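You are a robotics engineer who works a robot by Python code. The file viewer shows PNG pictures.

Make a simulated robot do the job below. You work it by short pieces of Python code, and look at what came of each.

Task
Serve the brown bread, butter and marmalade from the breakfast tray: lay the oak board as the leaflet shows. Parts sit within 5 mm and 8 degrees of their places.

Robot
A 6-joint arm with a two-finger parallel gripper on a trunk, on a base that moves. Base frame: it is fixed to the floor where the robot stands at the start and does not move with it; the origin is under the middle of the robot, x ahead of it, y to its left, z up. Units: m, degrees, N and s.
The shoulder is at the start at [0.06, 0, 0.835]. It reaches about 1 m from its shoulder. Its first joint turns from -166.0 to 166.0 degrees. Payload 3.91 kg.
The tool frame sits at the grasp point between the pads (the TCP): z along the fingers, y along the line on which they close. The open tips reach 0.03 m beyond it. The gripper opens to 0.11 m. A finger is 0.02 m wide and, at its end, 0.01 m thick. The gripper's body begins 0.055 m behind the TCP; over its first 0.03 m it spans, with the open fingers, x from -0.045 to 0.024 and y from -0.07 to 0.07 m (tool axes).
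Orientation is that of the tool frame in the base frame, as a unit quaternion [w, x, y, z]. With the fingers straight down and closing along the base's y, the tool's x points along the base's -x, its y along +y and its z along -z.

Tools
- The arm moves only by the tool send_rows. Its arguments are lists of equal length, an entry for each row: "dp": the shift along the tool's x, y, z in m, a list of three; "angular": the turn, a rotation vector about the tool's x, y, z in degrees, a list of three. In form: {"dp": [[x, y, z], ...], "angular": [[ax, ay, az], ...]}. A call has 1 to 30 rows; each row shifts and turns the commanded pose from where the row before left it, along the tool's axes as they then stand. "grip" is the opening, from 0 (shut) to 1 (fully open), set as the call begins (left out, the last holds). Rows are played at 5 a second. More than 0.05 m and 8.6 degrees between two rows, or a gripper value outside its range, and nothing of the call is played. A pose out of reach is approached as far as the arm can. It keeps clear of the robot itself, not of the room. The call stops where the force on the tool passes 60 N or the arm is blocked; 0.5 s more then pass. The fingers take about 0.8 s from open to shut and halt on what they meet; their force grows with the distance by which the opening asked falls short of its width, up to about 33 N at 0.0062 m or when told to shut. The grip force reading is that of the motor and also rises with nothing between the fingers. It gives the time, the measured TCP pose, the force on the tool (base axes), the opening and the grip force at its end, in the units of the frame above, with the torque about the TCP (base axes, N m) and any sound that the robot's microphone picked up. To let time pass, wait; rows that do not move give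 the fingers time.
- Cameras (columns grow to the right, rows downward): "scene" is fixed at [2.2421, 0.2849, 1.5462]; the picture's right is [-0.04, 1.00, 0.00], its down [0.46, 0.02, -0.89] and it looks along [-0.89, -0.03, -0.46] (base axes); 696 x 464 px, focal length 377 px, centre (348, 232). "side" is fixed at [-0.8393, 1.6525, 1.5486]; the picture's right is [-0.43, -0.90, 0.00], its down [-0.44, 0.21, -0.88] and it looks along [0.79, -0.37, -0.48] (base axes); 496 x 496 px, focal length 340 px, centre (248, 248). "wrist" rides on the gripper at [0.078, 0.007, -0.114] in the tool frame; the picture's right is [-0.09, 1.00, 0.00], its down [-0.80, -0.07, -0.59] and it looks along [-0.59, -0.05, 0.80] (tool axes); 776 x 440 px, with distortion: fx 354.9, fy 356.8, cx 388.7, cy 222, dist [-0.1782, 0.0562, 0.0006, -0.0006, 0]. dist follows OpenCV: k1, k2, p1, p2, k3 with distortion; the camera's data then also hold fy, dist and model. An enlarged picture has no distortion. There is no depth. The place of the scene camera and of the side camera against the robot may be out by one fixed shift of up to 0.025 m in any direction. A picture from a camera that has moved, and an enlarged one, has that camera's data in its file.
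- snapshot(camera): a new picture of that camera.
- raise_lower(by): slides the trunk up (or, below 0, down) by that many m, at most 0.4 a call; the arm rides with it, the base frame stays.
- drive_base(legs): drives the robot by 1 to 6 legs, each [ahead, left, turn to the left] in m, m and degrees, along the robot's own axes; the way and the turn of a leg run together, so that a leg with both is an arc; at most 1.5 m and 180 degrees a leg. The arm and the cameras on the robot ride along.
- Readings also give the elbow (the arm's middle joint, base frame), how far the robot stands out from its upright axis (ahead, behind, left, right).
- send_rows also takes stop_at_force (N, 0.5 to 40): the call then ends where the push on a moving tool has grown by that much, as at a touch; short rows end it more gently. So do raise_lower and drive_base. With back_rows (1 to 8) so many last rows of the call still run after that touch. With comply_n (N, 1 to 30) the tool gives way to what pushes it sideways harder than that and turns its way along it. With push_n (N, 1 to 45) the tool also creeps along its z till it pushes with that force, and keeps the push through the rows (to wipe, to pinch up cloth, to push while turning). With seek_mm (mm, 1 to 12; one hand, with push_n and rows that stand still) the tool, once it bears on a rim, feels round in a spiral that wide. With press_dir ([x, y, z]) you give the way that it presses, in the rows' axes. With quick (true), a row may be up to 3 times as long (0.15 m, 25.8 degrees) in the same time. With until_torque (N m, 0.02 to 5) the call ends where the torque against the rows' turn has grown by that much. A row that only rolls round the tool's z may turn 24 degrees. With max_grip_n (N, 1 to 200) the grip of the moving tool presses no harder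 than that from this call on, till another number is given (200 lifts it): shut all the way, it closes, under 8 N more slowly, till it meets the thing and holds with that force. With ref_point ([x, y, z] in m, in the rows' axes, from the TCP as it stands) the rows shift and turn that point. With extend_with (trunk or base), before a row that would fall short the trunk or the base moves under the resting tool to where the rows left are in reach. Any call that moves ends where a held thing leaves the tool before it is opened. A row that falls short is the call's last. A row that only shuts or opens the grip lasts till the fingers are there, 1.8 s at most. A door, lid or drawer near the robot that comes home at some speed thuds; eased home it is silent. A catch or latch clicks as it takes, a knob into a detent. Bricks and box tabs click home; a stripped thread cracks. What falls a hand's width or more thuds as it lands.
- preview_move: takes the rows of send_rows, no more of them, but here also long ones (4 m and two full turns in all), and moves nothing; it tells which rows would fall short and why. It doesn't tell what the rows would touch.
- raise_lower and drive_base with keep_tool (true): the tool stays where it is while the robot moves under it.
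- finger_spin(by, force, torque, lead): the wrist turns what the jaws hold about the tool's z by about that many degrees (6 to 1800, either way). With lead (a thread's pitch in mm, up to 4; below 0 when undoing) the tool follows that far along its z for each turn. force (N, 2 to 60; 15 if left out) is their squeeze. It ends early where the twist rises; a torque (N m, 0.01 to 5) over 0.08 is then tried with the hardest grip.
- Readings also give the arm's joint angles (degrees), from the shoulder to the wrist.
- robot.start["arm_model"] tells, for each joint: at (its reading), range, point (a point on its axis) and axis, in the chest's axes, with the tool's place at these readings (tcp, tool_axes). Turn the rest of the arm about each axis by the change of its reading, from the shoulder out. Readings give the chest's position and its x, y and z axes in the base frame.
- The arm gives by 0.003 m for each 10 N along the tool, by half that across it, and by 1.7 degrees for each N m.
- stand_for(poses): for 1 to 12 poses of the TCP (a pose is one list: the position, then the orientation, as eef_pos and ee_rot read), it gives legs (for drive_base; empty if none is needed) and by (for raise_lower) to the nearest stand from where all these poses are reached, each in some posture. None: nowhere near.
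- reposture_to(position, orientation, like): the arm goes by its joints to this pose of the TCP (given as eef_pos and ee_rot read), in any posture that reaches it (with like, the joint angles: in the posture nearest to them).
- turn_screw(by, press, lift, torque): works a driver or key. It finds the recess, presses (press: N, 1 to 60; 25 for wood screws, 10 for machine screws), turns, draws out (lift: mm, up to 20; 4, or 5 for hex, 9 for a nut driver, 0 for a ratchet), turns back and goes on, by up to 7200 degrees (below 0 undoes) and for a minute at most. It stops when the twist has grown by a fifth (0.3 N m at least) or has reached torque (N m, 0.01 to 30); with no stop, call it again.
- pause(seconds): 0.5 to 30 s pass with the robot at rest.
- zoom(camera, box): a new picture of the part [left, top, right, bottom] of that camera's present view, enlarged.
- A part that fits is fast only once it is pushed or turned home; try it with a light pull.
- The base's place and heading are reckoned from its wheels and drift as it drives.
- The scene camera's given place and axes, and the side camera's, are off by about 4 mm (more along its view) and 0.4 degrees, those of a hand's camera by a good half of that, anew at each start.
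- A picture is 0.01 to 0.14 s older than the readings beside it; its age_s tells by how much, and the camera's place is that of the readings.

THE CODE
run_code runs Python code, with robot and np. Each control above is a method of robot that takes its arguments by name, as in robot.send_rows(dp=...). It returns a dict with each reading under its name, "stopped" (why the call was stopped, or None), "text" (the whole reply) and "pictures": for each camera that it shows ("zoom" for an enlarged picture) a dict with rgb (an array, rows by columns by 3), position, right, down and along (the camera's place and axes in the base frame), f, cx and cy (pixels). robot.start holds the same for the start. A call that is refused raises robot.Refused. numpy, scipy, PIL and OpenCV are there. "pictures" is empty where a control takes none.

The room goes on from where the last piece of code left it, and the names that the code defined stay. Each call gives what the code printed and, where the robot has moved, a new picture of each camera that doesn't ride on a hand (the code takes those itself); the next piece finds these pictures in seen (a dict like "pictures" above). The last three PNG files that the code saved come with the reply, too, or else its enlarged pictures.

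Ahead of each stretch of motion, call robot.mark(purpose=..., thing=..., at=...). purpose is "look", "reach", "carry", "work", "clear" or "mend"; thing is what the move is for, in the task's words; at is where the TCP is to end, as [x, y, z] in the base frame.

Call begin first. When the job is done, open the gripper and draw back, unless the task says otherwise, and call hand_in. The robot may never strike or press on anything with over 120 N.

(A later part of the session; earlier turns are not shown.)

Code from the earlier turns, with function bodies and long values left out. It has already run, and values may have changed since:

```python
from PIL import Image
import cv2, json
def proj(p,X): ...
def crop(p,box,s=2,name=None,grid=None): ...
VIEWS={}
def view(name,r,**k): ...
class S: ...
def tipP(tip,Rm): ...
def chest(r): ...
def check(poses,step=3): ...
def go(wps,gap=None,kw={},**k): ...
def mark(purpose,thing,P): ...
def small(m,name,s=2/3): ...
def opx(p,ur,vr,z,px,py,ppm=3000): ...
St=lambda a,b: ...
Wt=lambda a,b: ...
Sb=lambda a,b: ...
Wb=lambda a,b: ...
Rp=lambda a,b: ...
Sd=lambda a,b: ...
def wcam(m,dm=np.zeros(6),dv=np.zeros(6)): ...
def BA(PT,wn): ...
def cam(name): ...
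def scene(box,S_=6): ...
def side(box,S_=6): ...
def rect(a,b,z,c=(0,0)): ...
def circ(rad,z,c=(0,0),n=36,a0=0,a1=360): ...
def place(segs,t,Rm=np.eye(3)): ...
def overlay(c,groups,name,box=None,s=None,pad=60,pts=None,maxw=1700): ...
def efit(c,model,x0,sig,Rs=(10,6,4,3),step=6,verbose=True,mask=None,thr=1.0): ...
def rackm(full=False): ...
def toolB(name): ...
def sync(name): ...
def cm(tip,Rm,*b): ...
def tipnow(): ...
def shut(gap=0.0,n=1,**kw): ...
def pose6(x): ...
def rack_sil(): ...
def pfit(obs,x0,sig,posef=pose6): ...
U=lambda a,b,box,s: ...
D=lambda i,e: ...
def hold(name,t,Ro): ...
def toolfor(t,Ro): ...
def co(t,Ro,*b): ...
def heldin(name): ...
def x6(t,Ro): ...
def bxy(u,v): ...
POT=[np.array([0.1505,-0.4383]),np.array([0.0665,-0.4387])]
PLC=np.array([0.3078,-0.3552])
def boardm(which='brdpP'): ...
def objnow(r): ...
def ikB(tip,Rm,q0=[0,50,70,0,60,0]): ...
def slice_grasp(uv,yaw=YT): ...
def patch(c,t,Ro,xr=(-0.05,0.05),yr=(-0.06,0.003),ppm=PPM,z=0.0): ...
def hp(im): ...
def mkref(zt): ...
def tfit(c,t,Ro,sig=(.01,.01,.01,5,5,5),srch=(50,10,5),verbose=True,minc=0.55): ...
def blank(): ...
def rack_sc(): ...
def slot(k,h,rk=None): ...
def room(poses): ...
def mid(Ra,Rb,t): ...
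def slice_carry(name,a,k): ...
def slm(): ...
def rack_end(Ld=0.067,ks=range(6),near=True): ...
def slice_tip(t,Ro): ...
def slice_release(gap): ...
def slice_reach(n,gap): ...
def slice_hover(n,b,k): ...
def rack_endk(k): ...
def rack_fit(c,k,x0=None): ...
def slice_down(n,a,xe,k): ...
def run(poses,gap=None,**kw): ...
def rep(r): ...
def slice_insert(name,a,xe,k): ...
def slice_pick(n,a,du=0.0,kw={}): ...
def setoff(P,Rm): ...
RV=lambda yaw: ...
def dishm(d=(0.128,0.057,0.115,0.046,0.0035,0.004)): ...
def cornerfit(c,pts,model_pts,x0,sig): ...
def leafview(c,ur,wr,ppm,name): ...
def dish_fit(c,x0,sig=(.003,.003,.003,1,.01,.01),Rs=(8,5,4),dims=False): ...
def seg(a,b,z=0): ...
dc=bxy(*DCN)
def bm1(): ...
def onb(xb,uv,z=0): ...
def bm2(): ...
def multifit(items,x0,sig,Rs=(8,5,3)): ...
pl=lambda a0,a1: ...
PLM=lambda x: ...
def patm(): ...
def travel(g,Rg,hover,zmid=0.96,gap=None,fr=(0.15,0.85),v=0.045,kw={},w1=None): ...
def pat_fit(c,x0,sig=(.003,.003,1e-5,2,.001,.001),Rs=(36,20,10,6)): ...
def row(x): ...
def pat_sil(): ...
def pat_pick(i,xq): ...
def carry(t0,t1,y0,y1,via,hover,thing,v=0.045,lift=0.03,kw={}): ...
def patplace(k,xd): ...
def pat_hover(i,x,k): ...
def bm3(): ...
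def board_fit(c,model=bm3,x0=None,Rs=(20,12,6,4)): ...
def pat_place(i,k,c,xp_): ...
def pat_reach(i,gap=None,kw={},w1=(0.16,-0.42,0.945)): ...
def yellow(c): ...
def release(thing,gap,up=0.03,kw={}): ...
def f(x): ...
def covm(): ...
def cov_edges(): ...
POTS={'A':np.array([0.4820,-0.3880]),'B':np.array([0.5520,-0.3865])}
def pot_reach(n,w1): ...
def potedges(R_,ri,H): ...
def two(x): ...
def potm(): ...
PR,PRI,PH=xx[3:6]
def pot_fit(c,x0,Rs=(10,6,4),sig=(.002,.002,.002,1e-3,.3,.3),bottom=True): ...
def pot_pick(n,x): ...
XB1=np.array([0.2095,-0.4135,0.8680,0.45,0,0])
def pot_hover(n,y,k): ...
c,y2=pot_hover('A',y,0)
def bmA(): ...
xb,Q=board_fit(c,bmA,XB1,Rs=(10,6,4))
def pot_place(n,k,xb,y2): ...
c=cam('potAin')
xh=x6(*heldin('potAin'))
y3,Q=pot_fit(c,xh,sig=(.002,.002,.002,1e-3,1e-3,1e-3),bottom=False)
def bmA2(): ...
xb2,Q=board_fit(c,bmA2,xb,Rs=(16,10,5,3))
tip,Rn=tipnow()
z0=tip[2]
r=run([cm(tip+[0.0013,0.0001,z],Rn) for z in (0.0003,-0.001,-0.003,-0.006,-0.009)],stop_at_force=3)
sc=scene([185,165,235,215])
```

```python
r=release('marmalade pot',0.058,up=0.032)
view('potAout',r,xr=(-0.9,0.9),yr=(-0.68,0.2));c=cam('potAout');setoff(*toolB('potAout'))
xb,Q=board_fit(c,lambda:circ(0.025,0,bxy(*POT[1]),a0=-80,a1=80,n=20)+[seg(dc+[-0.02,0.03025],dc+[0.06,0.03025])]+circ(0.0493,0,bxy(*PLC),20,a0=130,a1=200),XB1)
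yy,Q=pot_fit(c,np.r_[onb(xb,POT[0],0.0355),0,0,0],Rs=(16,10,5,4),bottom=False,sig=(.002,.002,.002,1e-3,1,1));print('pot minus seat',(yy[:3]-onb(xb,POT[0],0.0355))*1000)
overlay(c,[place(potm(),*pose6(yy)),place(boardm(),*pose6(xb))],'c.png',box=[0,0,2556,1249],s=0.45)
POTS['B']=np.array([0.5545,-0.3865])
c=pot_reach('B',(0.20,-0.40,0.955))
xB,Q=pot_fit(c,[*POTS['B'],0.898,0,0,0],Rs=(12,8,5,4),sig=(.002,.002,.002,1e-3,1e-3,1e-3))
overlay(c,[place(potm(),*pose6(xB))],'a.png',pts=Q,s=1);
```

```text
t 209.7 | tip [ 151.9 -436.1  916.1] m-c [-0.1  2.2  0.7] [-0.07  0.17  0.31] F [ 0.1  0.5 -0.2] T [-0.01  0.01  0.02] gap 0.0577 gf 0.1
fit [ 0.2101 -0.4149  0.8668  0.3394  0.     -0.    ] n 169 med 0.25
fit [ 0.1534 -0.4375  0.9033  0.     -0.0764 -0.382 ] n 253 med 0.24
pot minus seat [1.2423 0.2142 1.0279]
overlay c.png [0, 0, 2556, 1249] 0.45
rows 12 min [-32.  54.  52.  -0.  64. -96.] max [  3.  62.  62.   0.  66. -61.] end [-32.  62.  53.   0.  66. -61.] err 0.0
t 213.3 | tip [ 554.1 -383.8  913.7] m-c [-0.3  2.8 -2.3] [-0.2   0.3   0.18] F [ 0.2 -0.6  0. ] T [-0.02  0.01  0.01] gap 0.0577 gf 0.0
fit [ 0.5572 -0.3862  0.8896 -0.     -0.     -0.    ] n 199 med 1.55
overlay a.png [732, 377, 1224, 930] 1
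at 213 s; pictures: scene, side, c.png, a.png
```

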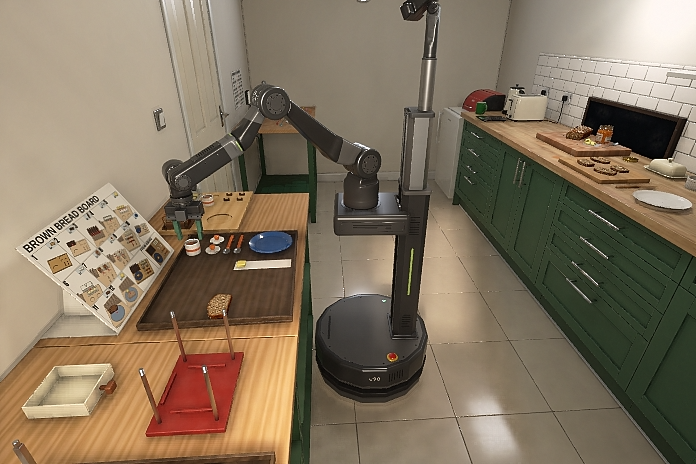

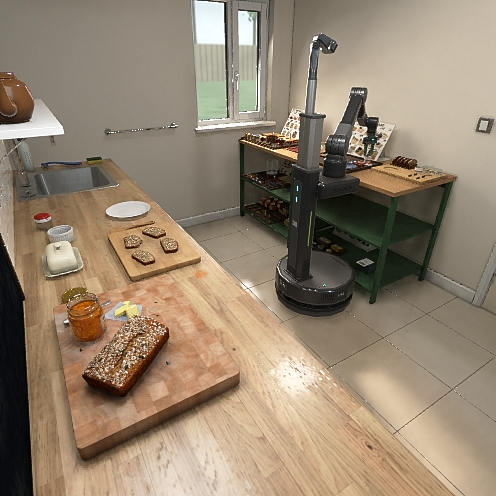

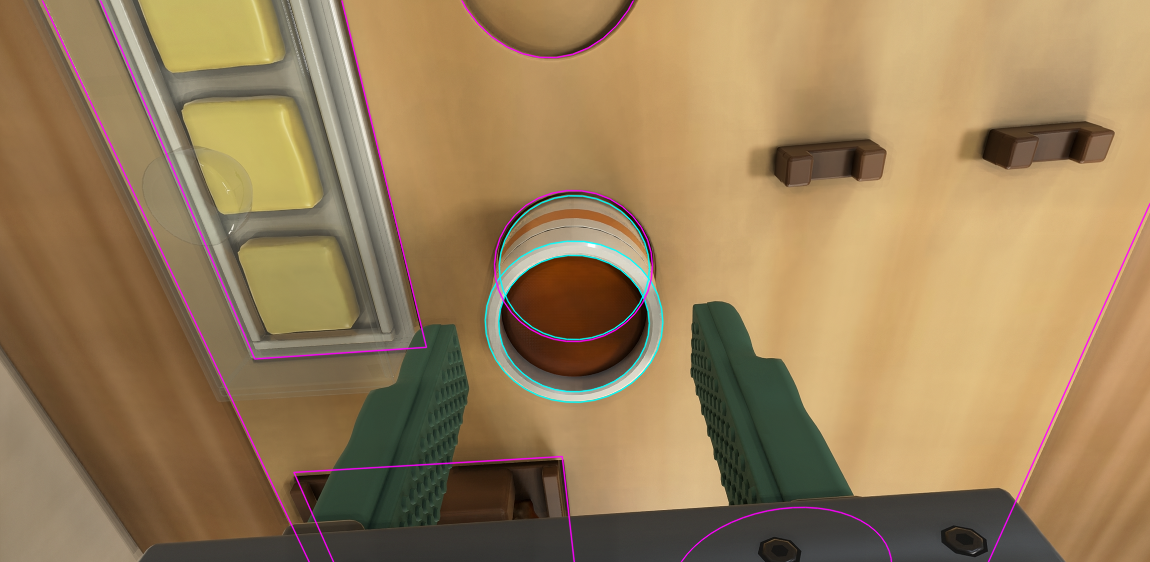

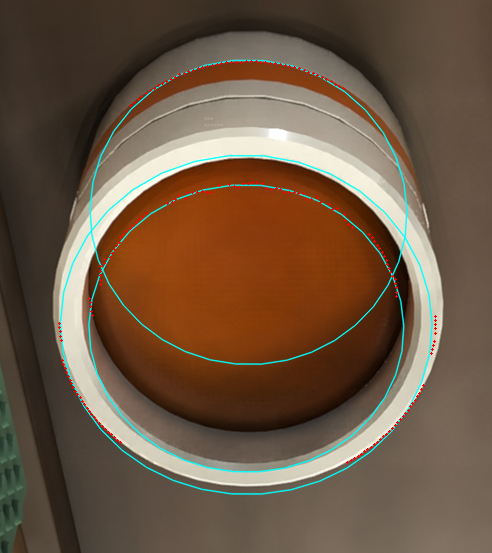

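```python
def escore(c,segs,Q):
    sg=np.array(segs);A=proj(c,sg[:,0]);B=proj(c,sg[:,1]);d=B-A;L2=(d**2).sum(1)+1e-9
    t=np.clip(((Q[:,None]-A[None])*d[None]).sum(-1)/L2,0,1);e=np.linalg.norm(Q[:,None]-(A[None]+t[...,None]*d[None]),axis=-1).min(1)
    return int((e<0.9).sum())
def mfit(c,model,x0,sig,offs,Rs=(8,5,4),**k):
    best=None
    for o in offs:
        x=np.array(x0,float);x[:len(o)]+=o
        try: x,Q=efit(c,model,x,sig,Rs=Rs,verbose=False,**k)
        except Exception as e: continue
        s=escore(c,model(x),Q)
        if best is None or s>best[0]: best=(s,x,Q)
    print('mfit',best[1].round(4),'inliers',best[0],'of',len(best[2]));return best[1],best[2]
OFF=[(a*0.0015,b*0.0015) for a in(-3,-2,-1,0,1,2,3) for b in(-1,0,1)]
xB,Q=mfit(c,lambda x:place(potedges(PR,PRI,PH),*pose6(x)),[*POTS['B'],0.898,0,0,0],(.002,.002,.001,1e-3,1e-3,1e-3),OFF,step=4)
overlay(c,[place(potm(),*pose6(xB))],'c.png',pts=Q,s=1)
assert abs(xB[2]-0.898)<0.002
y=pot_pick('B',xB)
c,y2=pot_hover('B',y,1)
def bmB(): return circ(0.025,0,bxy(*POT[1]),a0=125,a1=235,n=16)+[seg(dc+[-0.063,0.03025],dc+[0.0,0.03025]),seg((-0.195,-0.09),(-0.195,0.06))]
xb,Q=board_fit(c,bmB,XB1,Rs=(12,6,4))
overlay(c,[place(potm(),*pose6(y2)),place(boardm(),*pose6(xb))],'a.png',box=[0,0,2556,1249],pts=Q);
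```

```text
mfit [ 0.5512 -0.3854  0.8974 -0.      0.      0.0001] inliers 302 of 311
overlay c.png [723, 349, 1236, 924] 1
step [ -1.5204  -1.887  -37.415 ]
t 214.3 | tip [ 552.1 -386.8  875.8] m-c [ 0.8 -1.6 -1.1] [ 0.28  0.25 -0.07] F [ 0.3  0.3 -0.8] T [-0.01  0.01 -0.01] gap 0.0577 gf 0.0
t 215.5 | tip [ 552.7 -385.5  876. ] m-c [ 1.6 -0.3 -0.9] [0.18 0.6  0.04] F [ 0.4 -0.3 -0.1] T [ 0.05 -0.05  0.  ] gap 0.0477 gf 6.6
    ['mean force: [0.01, -0.02, 0.11]']
fit [ 0.552  -0.387   0.8977 -0.     -0.      0.    ] n 212 med 0.26
tip rel pot [ -0.1187   0.1063 -21.561 ]
overlay b.png [415, 454, 1010, 1119] 1
rows 15 min [ -32.   54.   44.    0.   62. -104.] max [ 10.  68.  64.   0.  71. -62.] end [  10.   68.   44.    0.   69. -104.] err 0.0
t 219.7 | tip [  67.8 -439.2  895.6] m-c [ 0.3 -2.4  2.7] [0.28 0.37 0.04] F [-0.1  0.1 -2.1] T [ 0.02 -0.01  0.03] gap 0.0476 gf 12.5
fit [ 0.0701 -0.4384  0.916  -0.0102  0.1051 -0.1581] n 145 med 0.27
in hand shift [ 0.0515 -0.0032 -0.0615]
fit [ 0.2085 -0.4145  0.8671  0.3626 -0.     -0.    ] n 300 med 0.24
overlay a.png [0, 0, 2556, 1249] 0.665
at 220 s; pictures: scene, side, c.png, b.png, a.png
```

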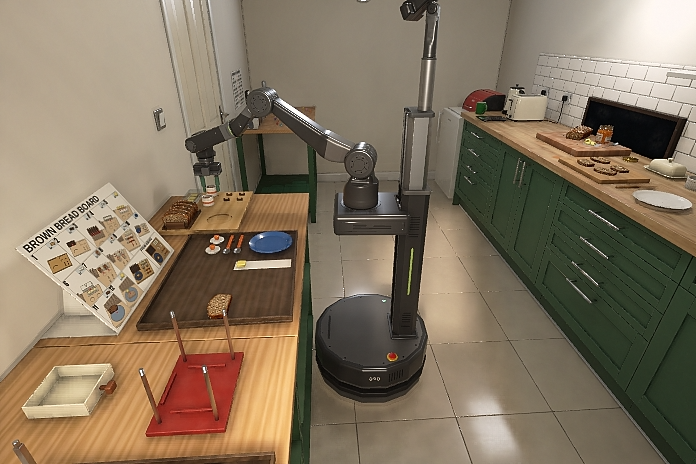

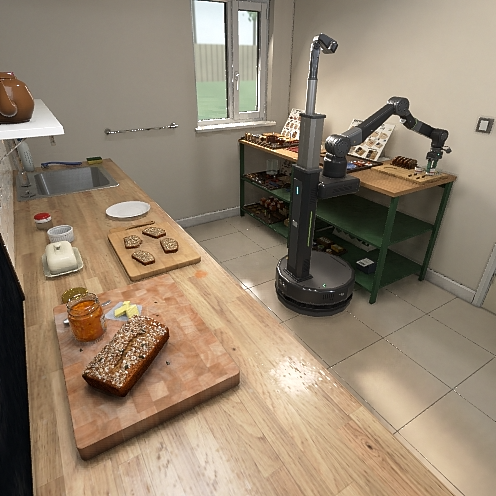

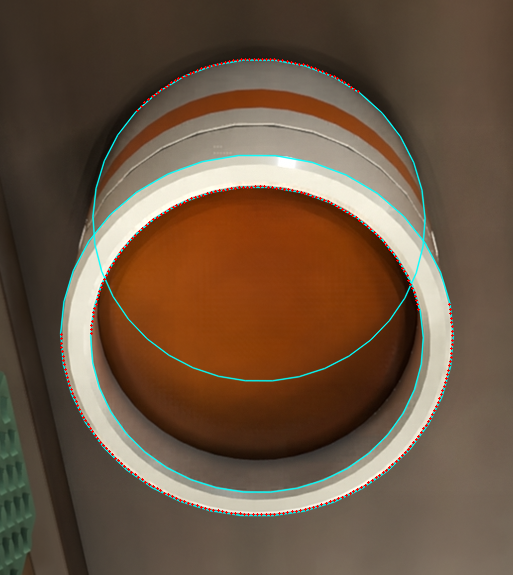

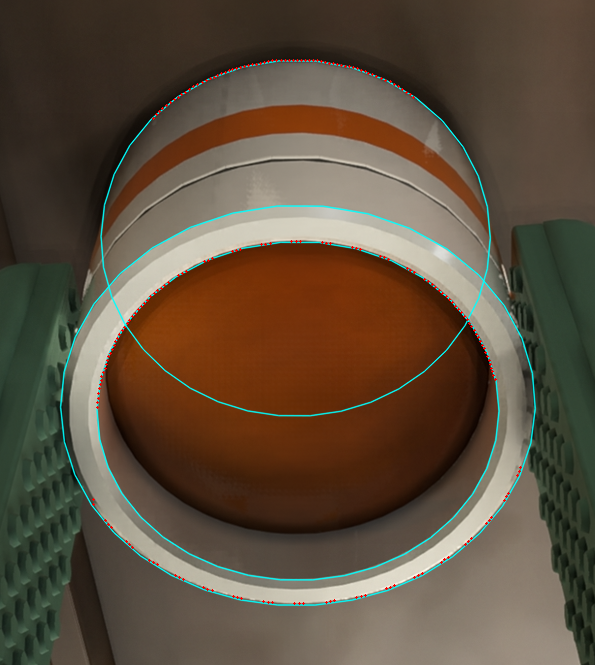

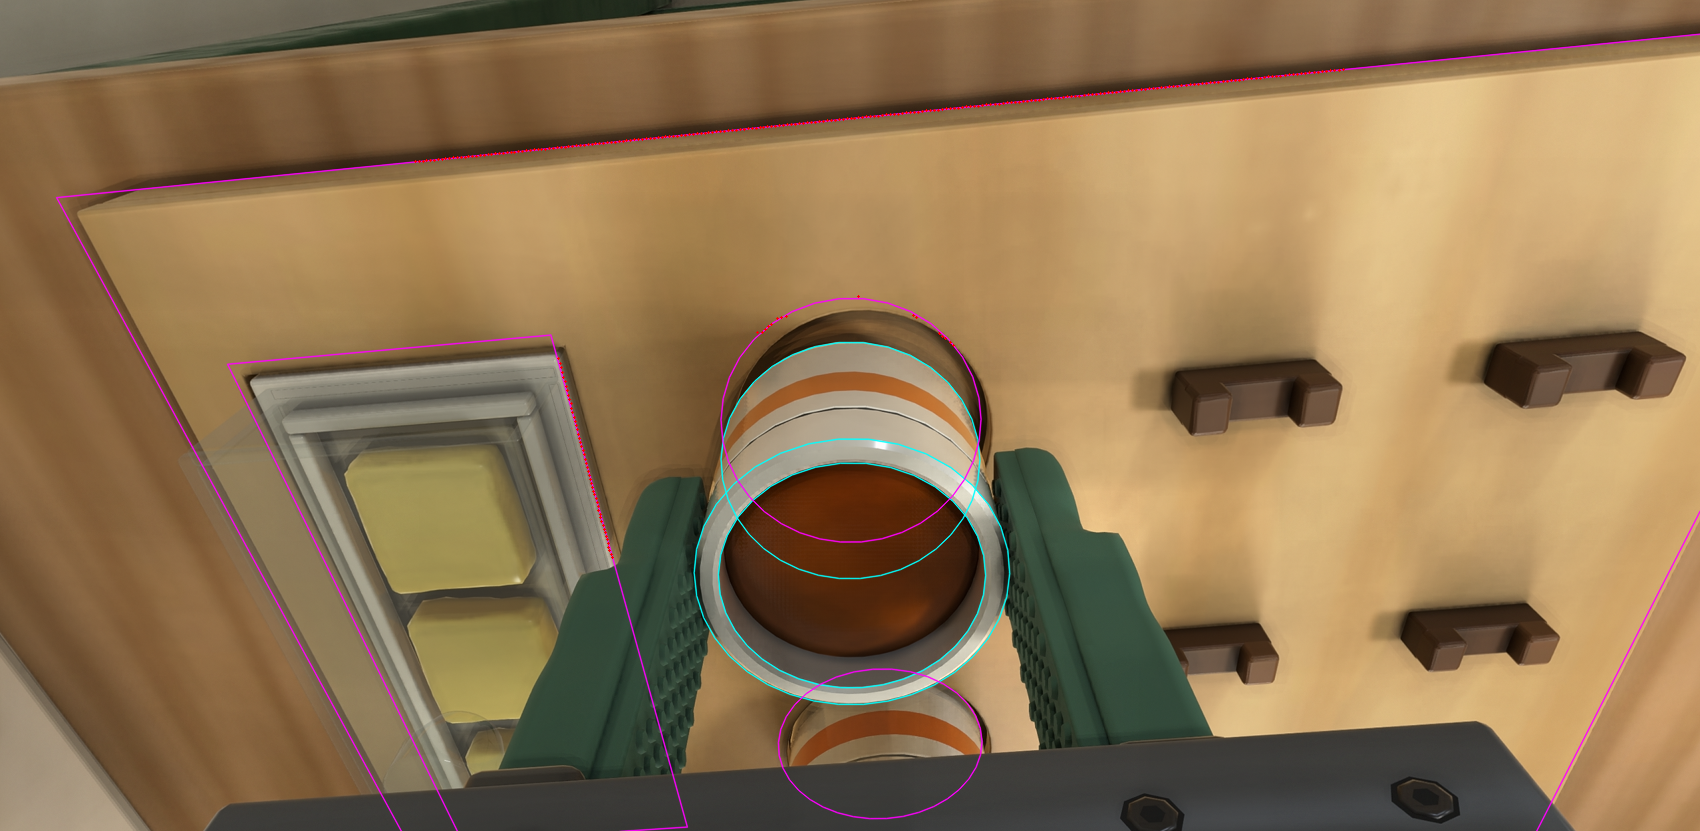

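```python
k=1/0.665
xb=pfit([(c,(-0.195,-0.15,0),(78*k,213*k)),(c,np.r_[dc+[-0.06525,0.03025],0],(565*k,346*k)),(c,np.r_[dc+[-0.06525,-0.03025],0],(249*k,375*k)),(c,np.r_[bxy(*POT[1])+[-0.025,0],0],(858*k,310*k))],XB1,[.004,.004,.002,.2,.001,.001])
def bmB(): return circ(0.025,0,bxy(*POT[1]),a0=100,a1=235,n=20)+[seg(dc+[-0.063,0.03025],dc+[-0.01,0.03025]),seg((-0.193,-0.15),(-0.15,-0.15))]
xb,Q=board_fit(c,bmB,xb,Rs=(5,4,3))
overlay(c,[place(potm(),*pose6(y2)),place(boardm(),*pose6(xb))],'a.png',box=[0,200,1700,1000],pts=Q)
print((onb(xb,POT[1],0.0355)-y2[:3])*1000)
```

```text
pfit [ 0.2104 -0.4112  0.8677  0.5263  0.      0.    ] [ 1. -1.  6.  1. -3.  2. -3. -1.]
fit [ 0.2106 -0.4119  0.8674  0.5492 -0.0001  0.    ] n 177 med 0.49
overlay a.png [0, 200, 1700, 1000] 1.0
[ -1.3842   2.7072 -13.0018]
at 220 s; pictures: a.png
```

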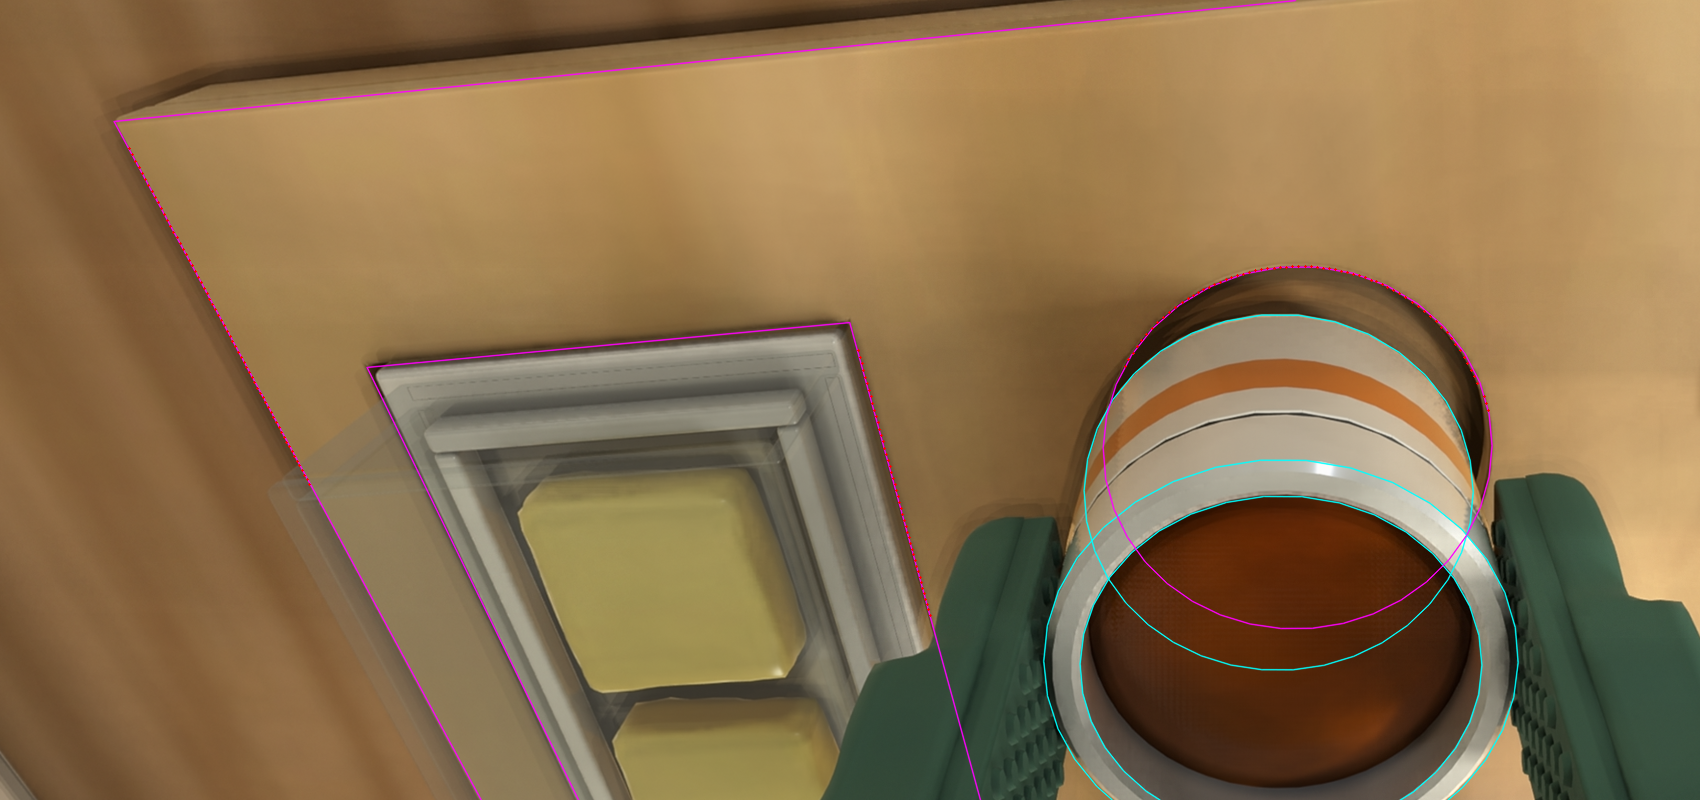

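```python
sync('potBhov');hold('potBhov',*pose6(y2));T=onb(xb,POT[1],0.0355)+[0.0003,0,0]
r=go([co(T+[0,0,0.0085],0.0)],v=0.004,ramp=1)
view('potBhov2',r,xr=(-0.9,0.5),yr=(-0.68,0.2));c=cam('potBhov2');xh=x6(*heldin('potBhov2'))
xb2,Q=mfit(c,lambda x:place(bmB(),*pose6(x)),xb,(.003,.003,.001,.2,.001,.001),[(a*0.001,b*0.001) for a in(-2,0,2) for b in(-2,0,2)],Rs=(5,4,3))
d=onb(xb2,POT[1],0.0355)-xh[:3];print('seat minus pot',d*1000)
overlay(c,[place(potm(),*pose6(xh)),place(boardm(),*pose6(xb2))],'a.png',box=[900,350,1700,1000],pts=Q);
```

```text
t 220.6 | tip [  67.2 -436.2  890.7] m-c [-1.7 -0.7  0.7] [0.39 0.21 0.03] F [ 0.   1.1 -0.2] T [-0.03 -0.02  0.01] gap 0.0476 gf 13.0
mfit [ 0.211  -0.4138  0.8688  0.3685 -0.      0.    ] inliers 149 of 164
seat minus pot [ 1.9813 -0.5172 -7.6416]
overlay a.png [900, 350, 1700, 1000] 1.538
at 221 s; pictures: scene, side, a.png
```

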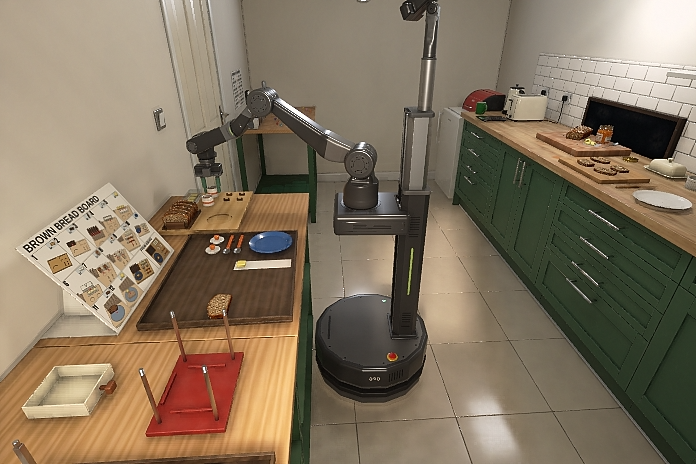

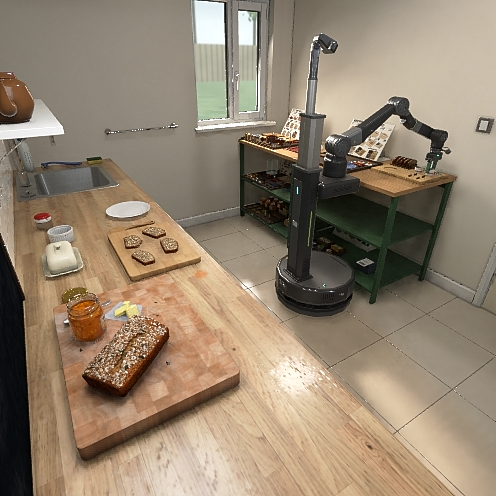

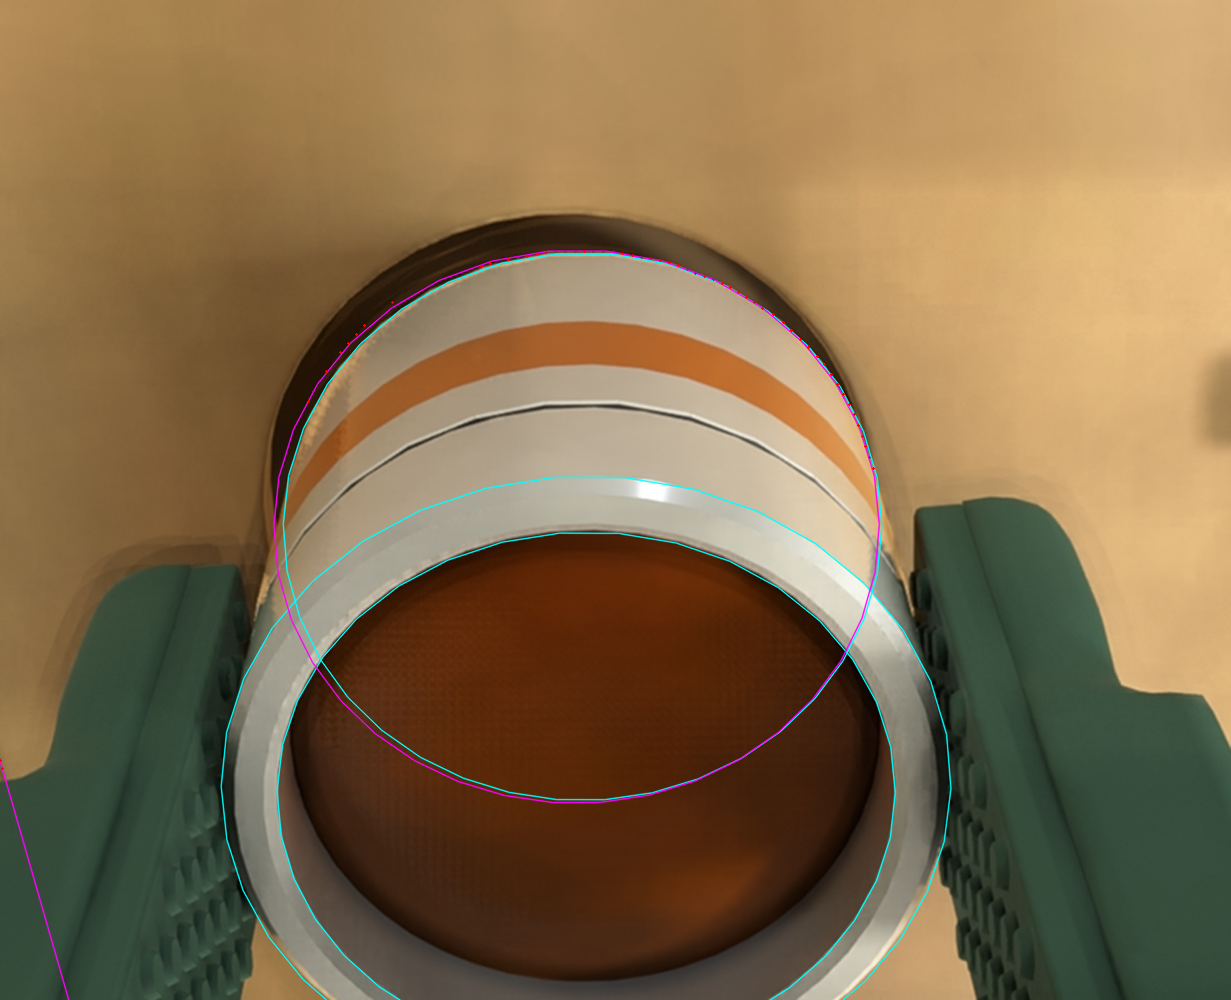

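```python
xb3,Q=board_fit(c,bmB,xb2+[-0.003,0,0,0,0,0],Rs=(5,4,3))
d=onb(xb3,POT[1],0.0355)-xh[:3];print('seat minus pot',d*1000)
overlay(c,[place(potm(),*pose6(xh)),place(boardm(),*pose6(xb3))],'a.png',box=[0,200,1700,1000],pts=Q);
```

```text
fit [ 0.2084 -0.4135  0.8681  0.6209 -0.0001  0.    ] n 183 med 0.34
seat minus pot [-0.53   -0.9281 -8.3351]
overlay a.png [0, 200, 1700, 1000] 1.0
at 221 s; pictures: a.png
```

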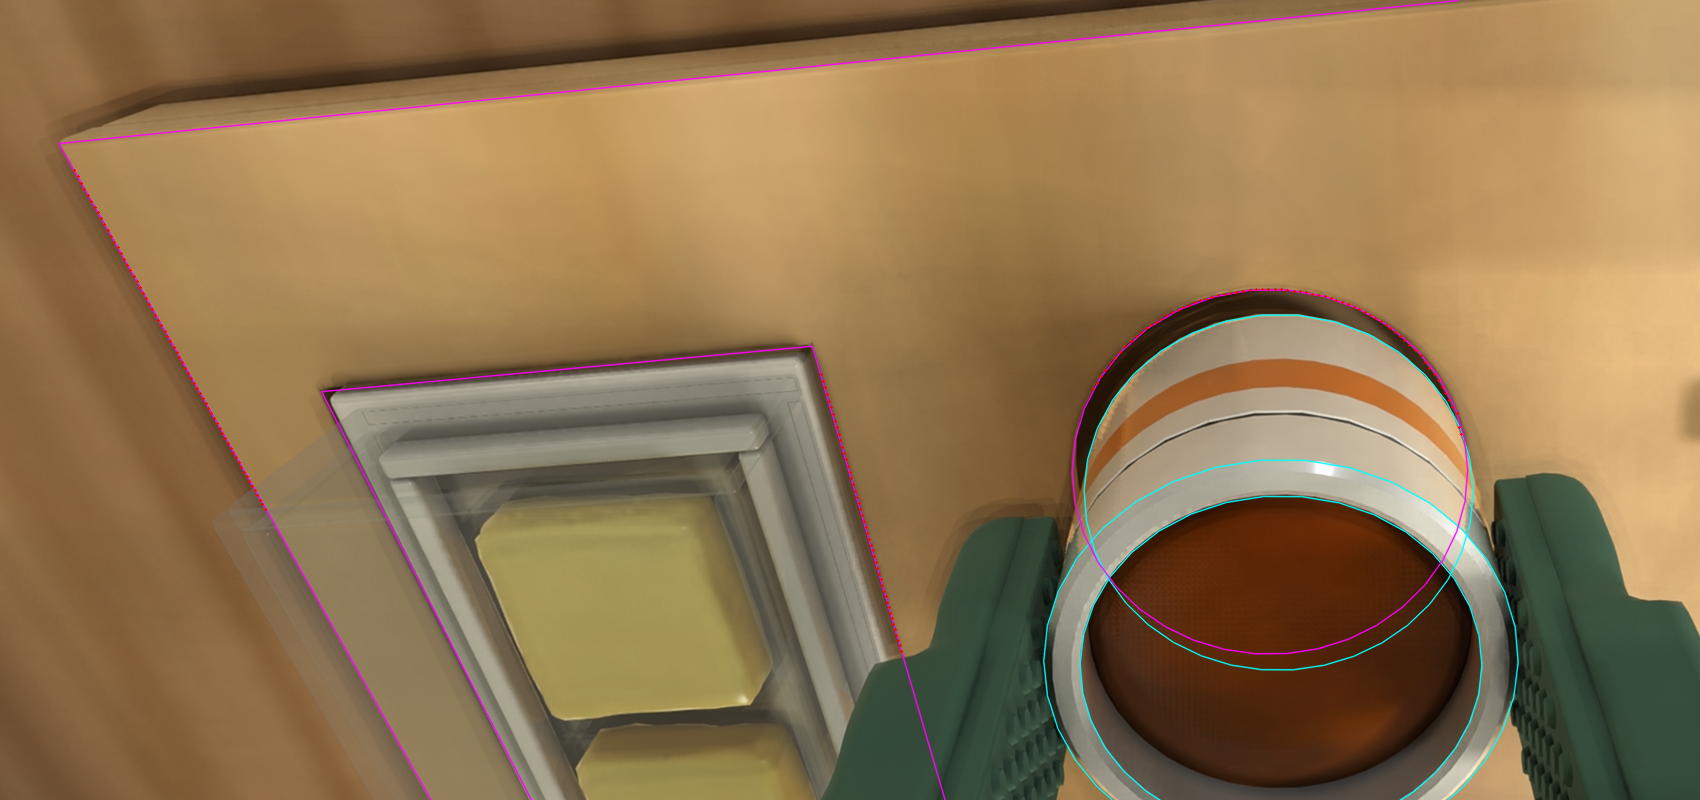

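```python
sync('potBhov2');T=onb(xb3,POT[1],0.0355)+[0.0003,0.0002,0]
r=run([co(T+[0,0,z],0.0) for z in (0.008,0.0062,0.004,0.001,-0.002)],stop_at_force=3)
d=(objnow(r)[:3]-T)*1000;print('rest',d)
assert d[2]<3.2,'on the edge'
r=release('marmalade pot',0.058,up=0.034)
view('potBout',r,xr=(-0.9,0.9),yr=(-0.68,0.2));c=cam('potBout');setoff(*toolB('potBout'))
small(VIEWS['potBout'],'b.png',0.5)
LID={'A':np.array([0.4812,-0.3225]),'B':np.array([0.5510,-0.3208])}
def lid_reach(n,w1,gap=None):
    g=np.r_[LID[n],0.8695];Rg=RV(0.5);mark('reach','pot lid',tipP(g,Rg))
    r=travel(g,Rg,0.027,zmid=0.955,w1=w1,fr=(0.15,0.82),gap=gap)
    view('lid'+n+'pre',r,xr=(-0.7,0.9),yr=(-0.68,0.2));return cam('lid'+n+'pre')
c=lid_reach('A',(0.11,-0.40,0.955),0.028);small(VIEWS['lidApre'],'a.png',0.7)
sc=scene([195,215,245,262]);Image.fromarray(cv2.resize(sc['rgb'],None,fx=3,fy=3,interpolation=cv2.INTER_CUBIC)).save('c.png')
```

```text
t 222.4 | tip [  66.1 -437.3  881.4] m-c [-0.4 -0.1  1.3] [0.07 0.47 0.07] F [ 1.  -0.   0.2] T [-0.   -0.03 -0.02] gap 0.0476 gf 13.0
    ['stopped in row 5: the force on the tool changed by as much as was asked; the commanded pose now lies on the ro']
rest [-0.4618 -0.0761 -0.7422]
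t 224.1 | tip [  67.5 -437.1  915.5] m-c [1.4 0.2 0.1] [0.07 0.47 0.07] F [-0.4 -0.1 -0.7] T [-0.01  0.    0.01] gap 0.0577 gf 0.0
rows 13 min [ -29.   51.   46.    0.   53. -103.] max [ 10.  65.  73.   0.  70. -65.] end [-29.  54.  73.   0.  53. -65.] err 0.0
t 228.0 | tip [ 481.3 -321.6  893.2] m-c [ 0.   0.9 -3.3] [ 0.11  0.29 -0.14] F [-0.8 -0.  -0.5] T [-0.01 -0.01  0.  ] gap 0.0277 gf 0.1
at 228 s; pictures: scene, side, b.png, a.png, c.png
```

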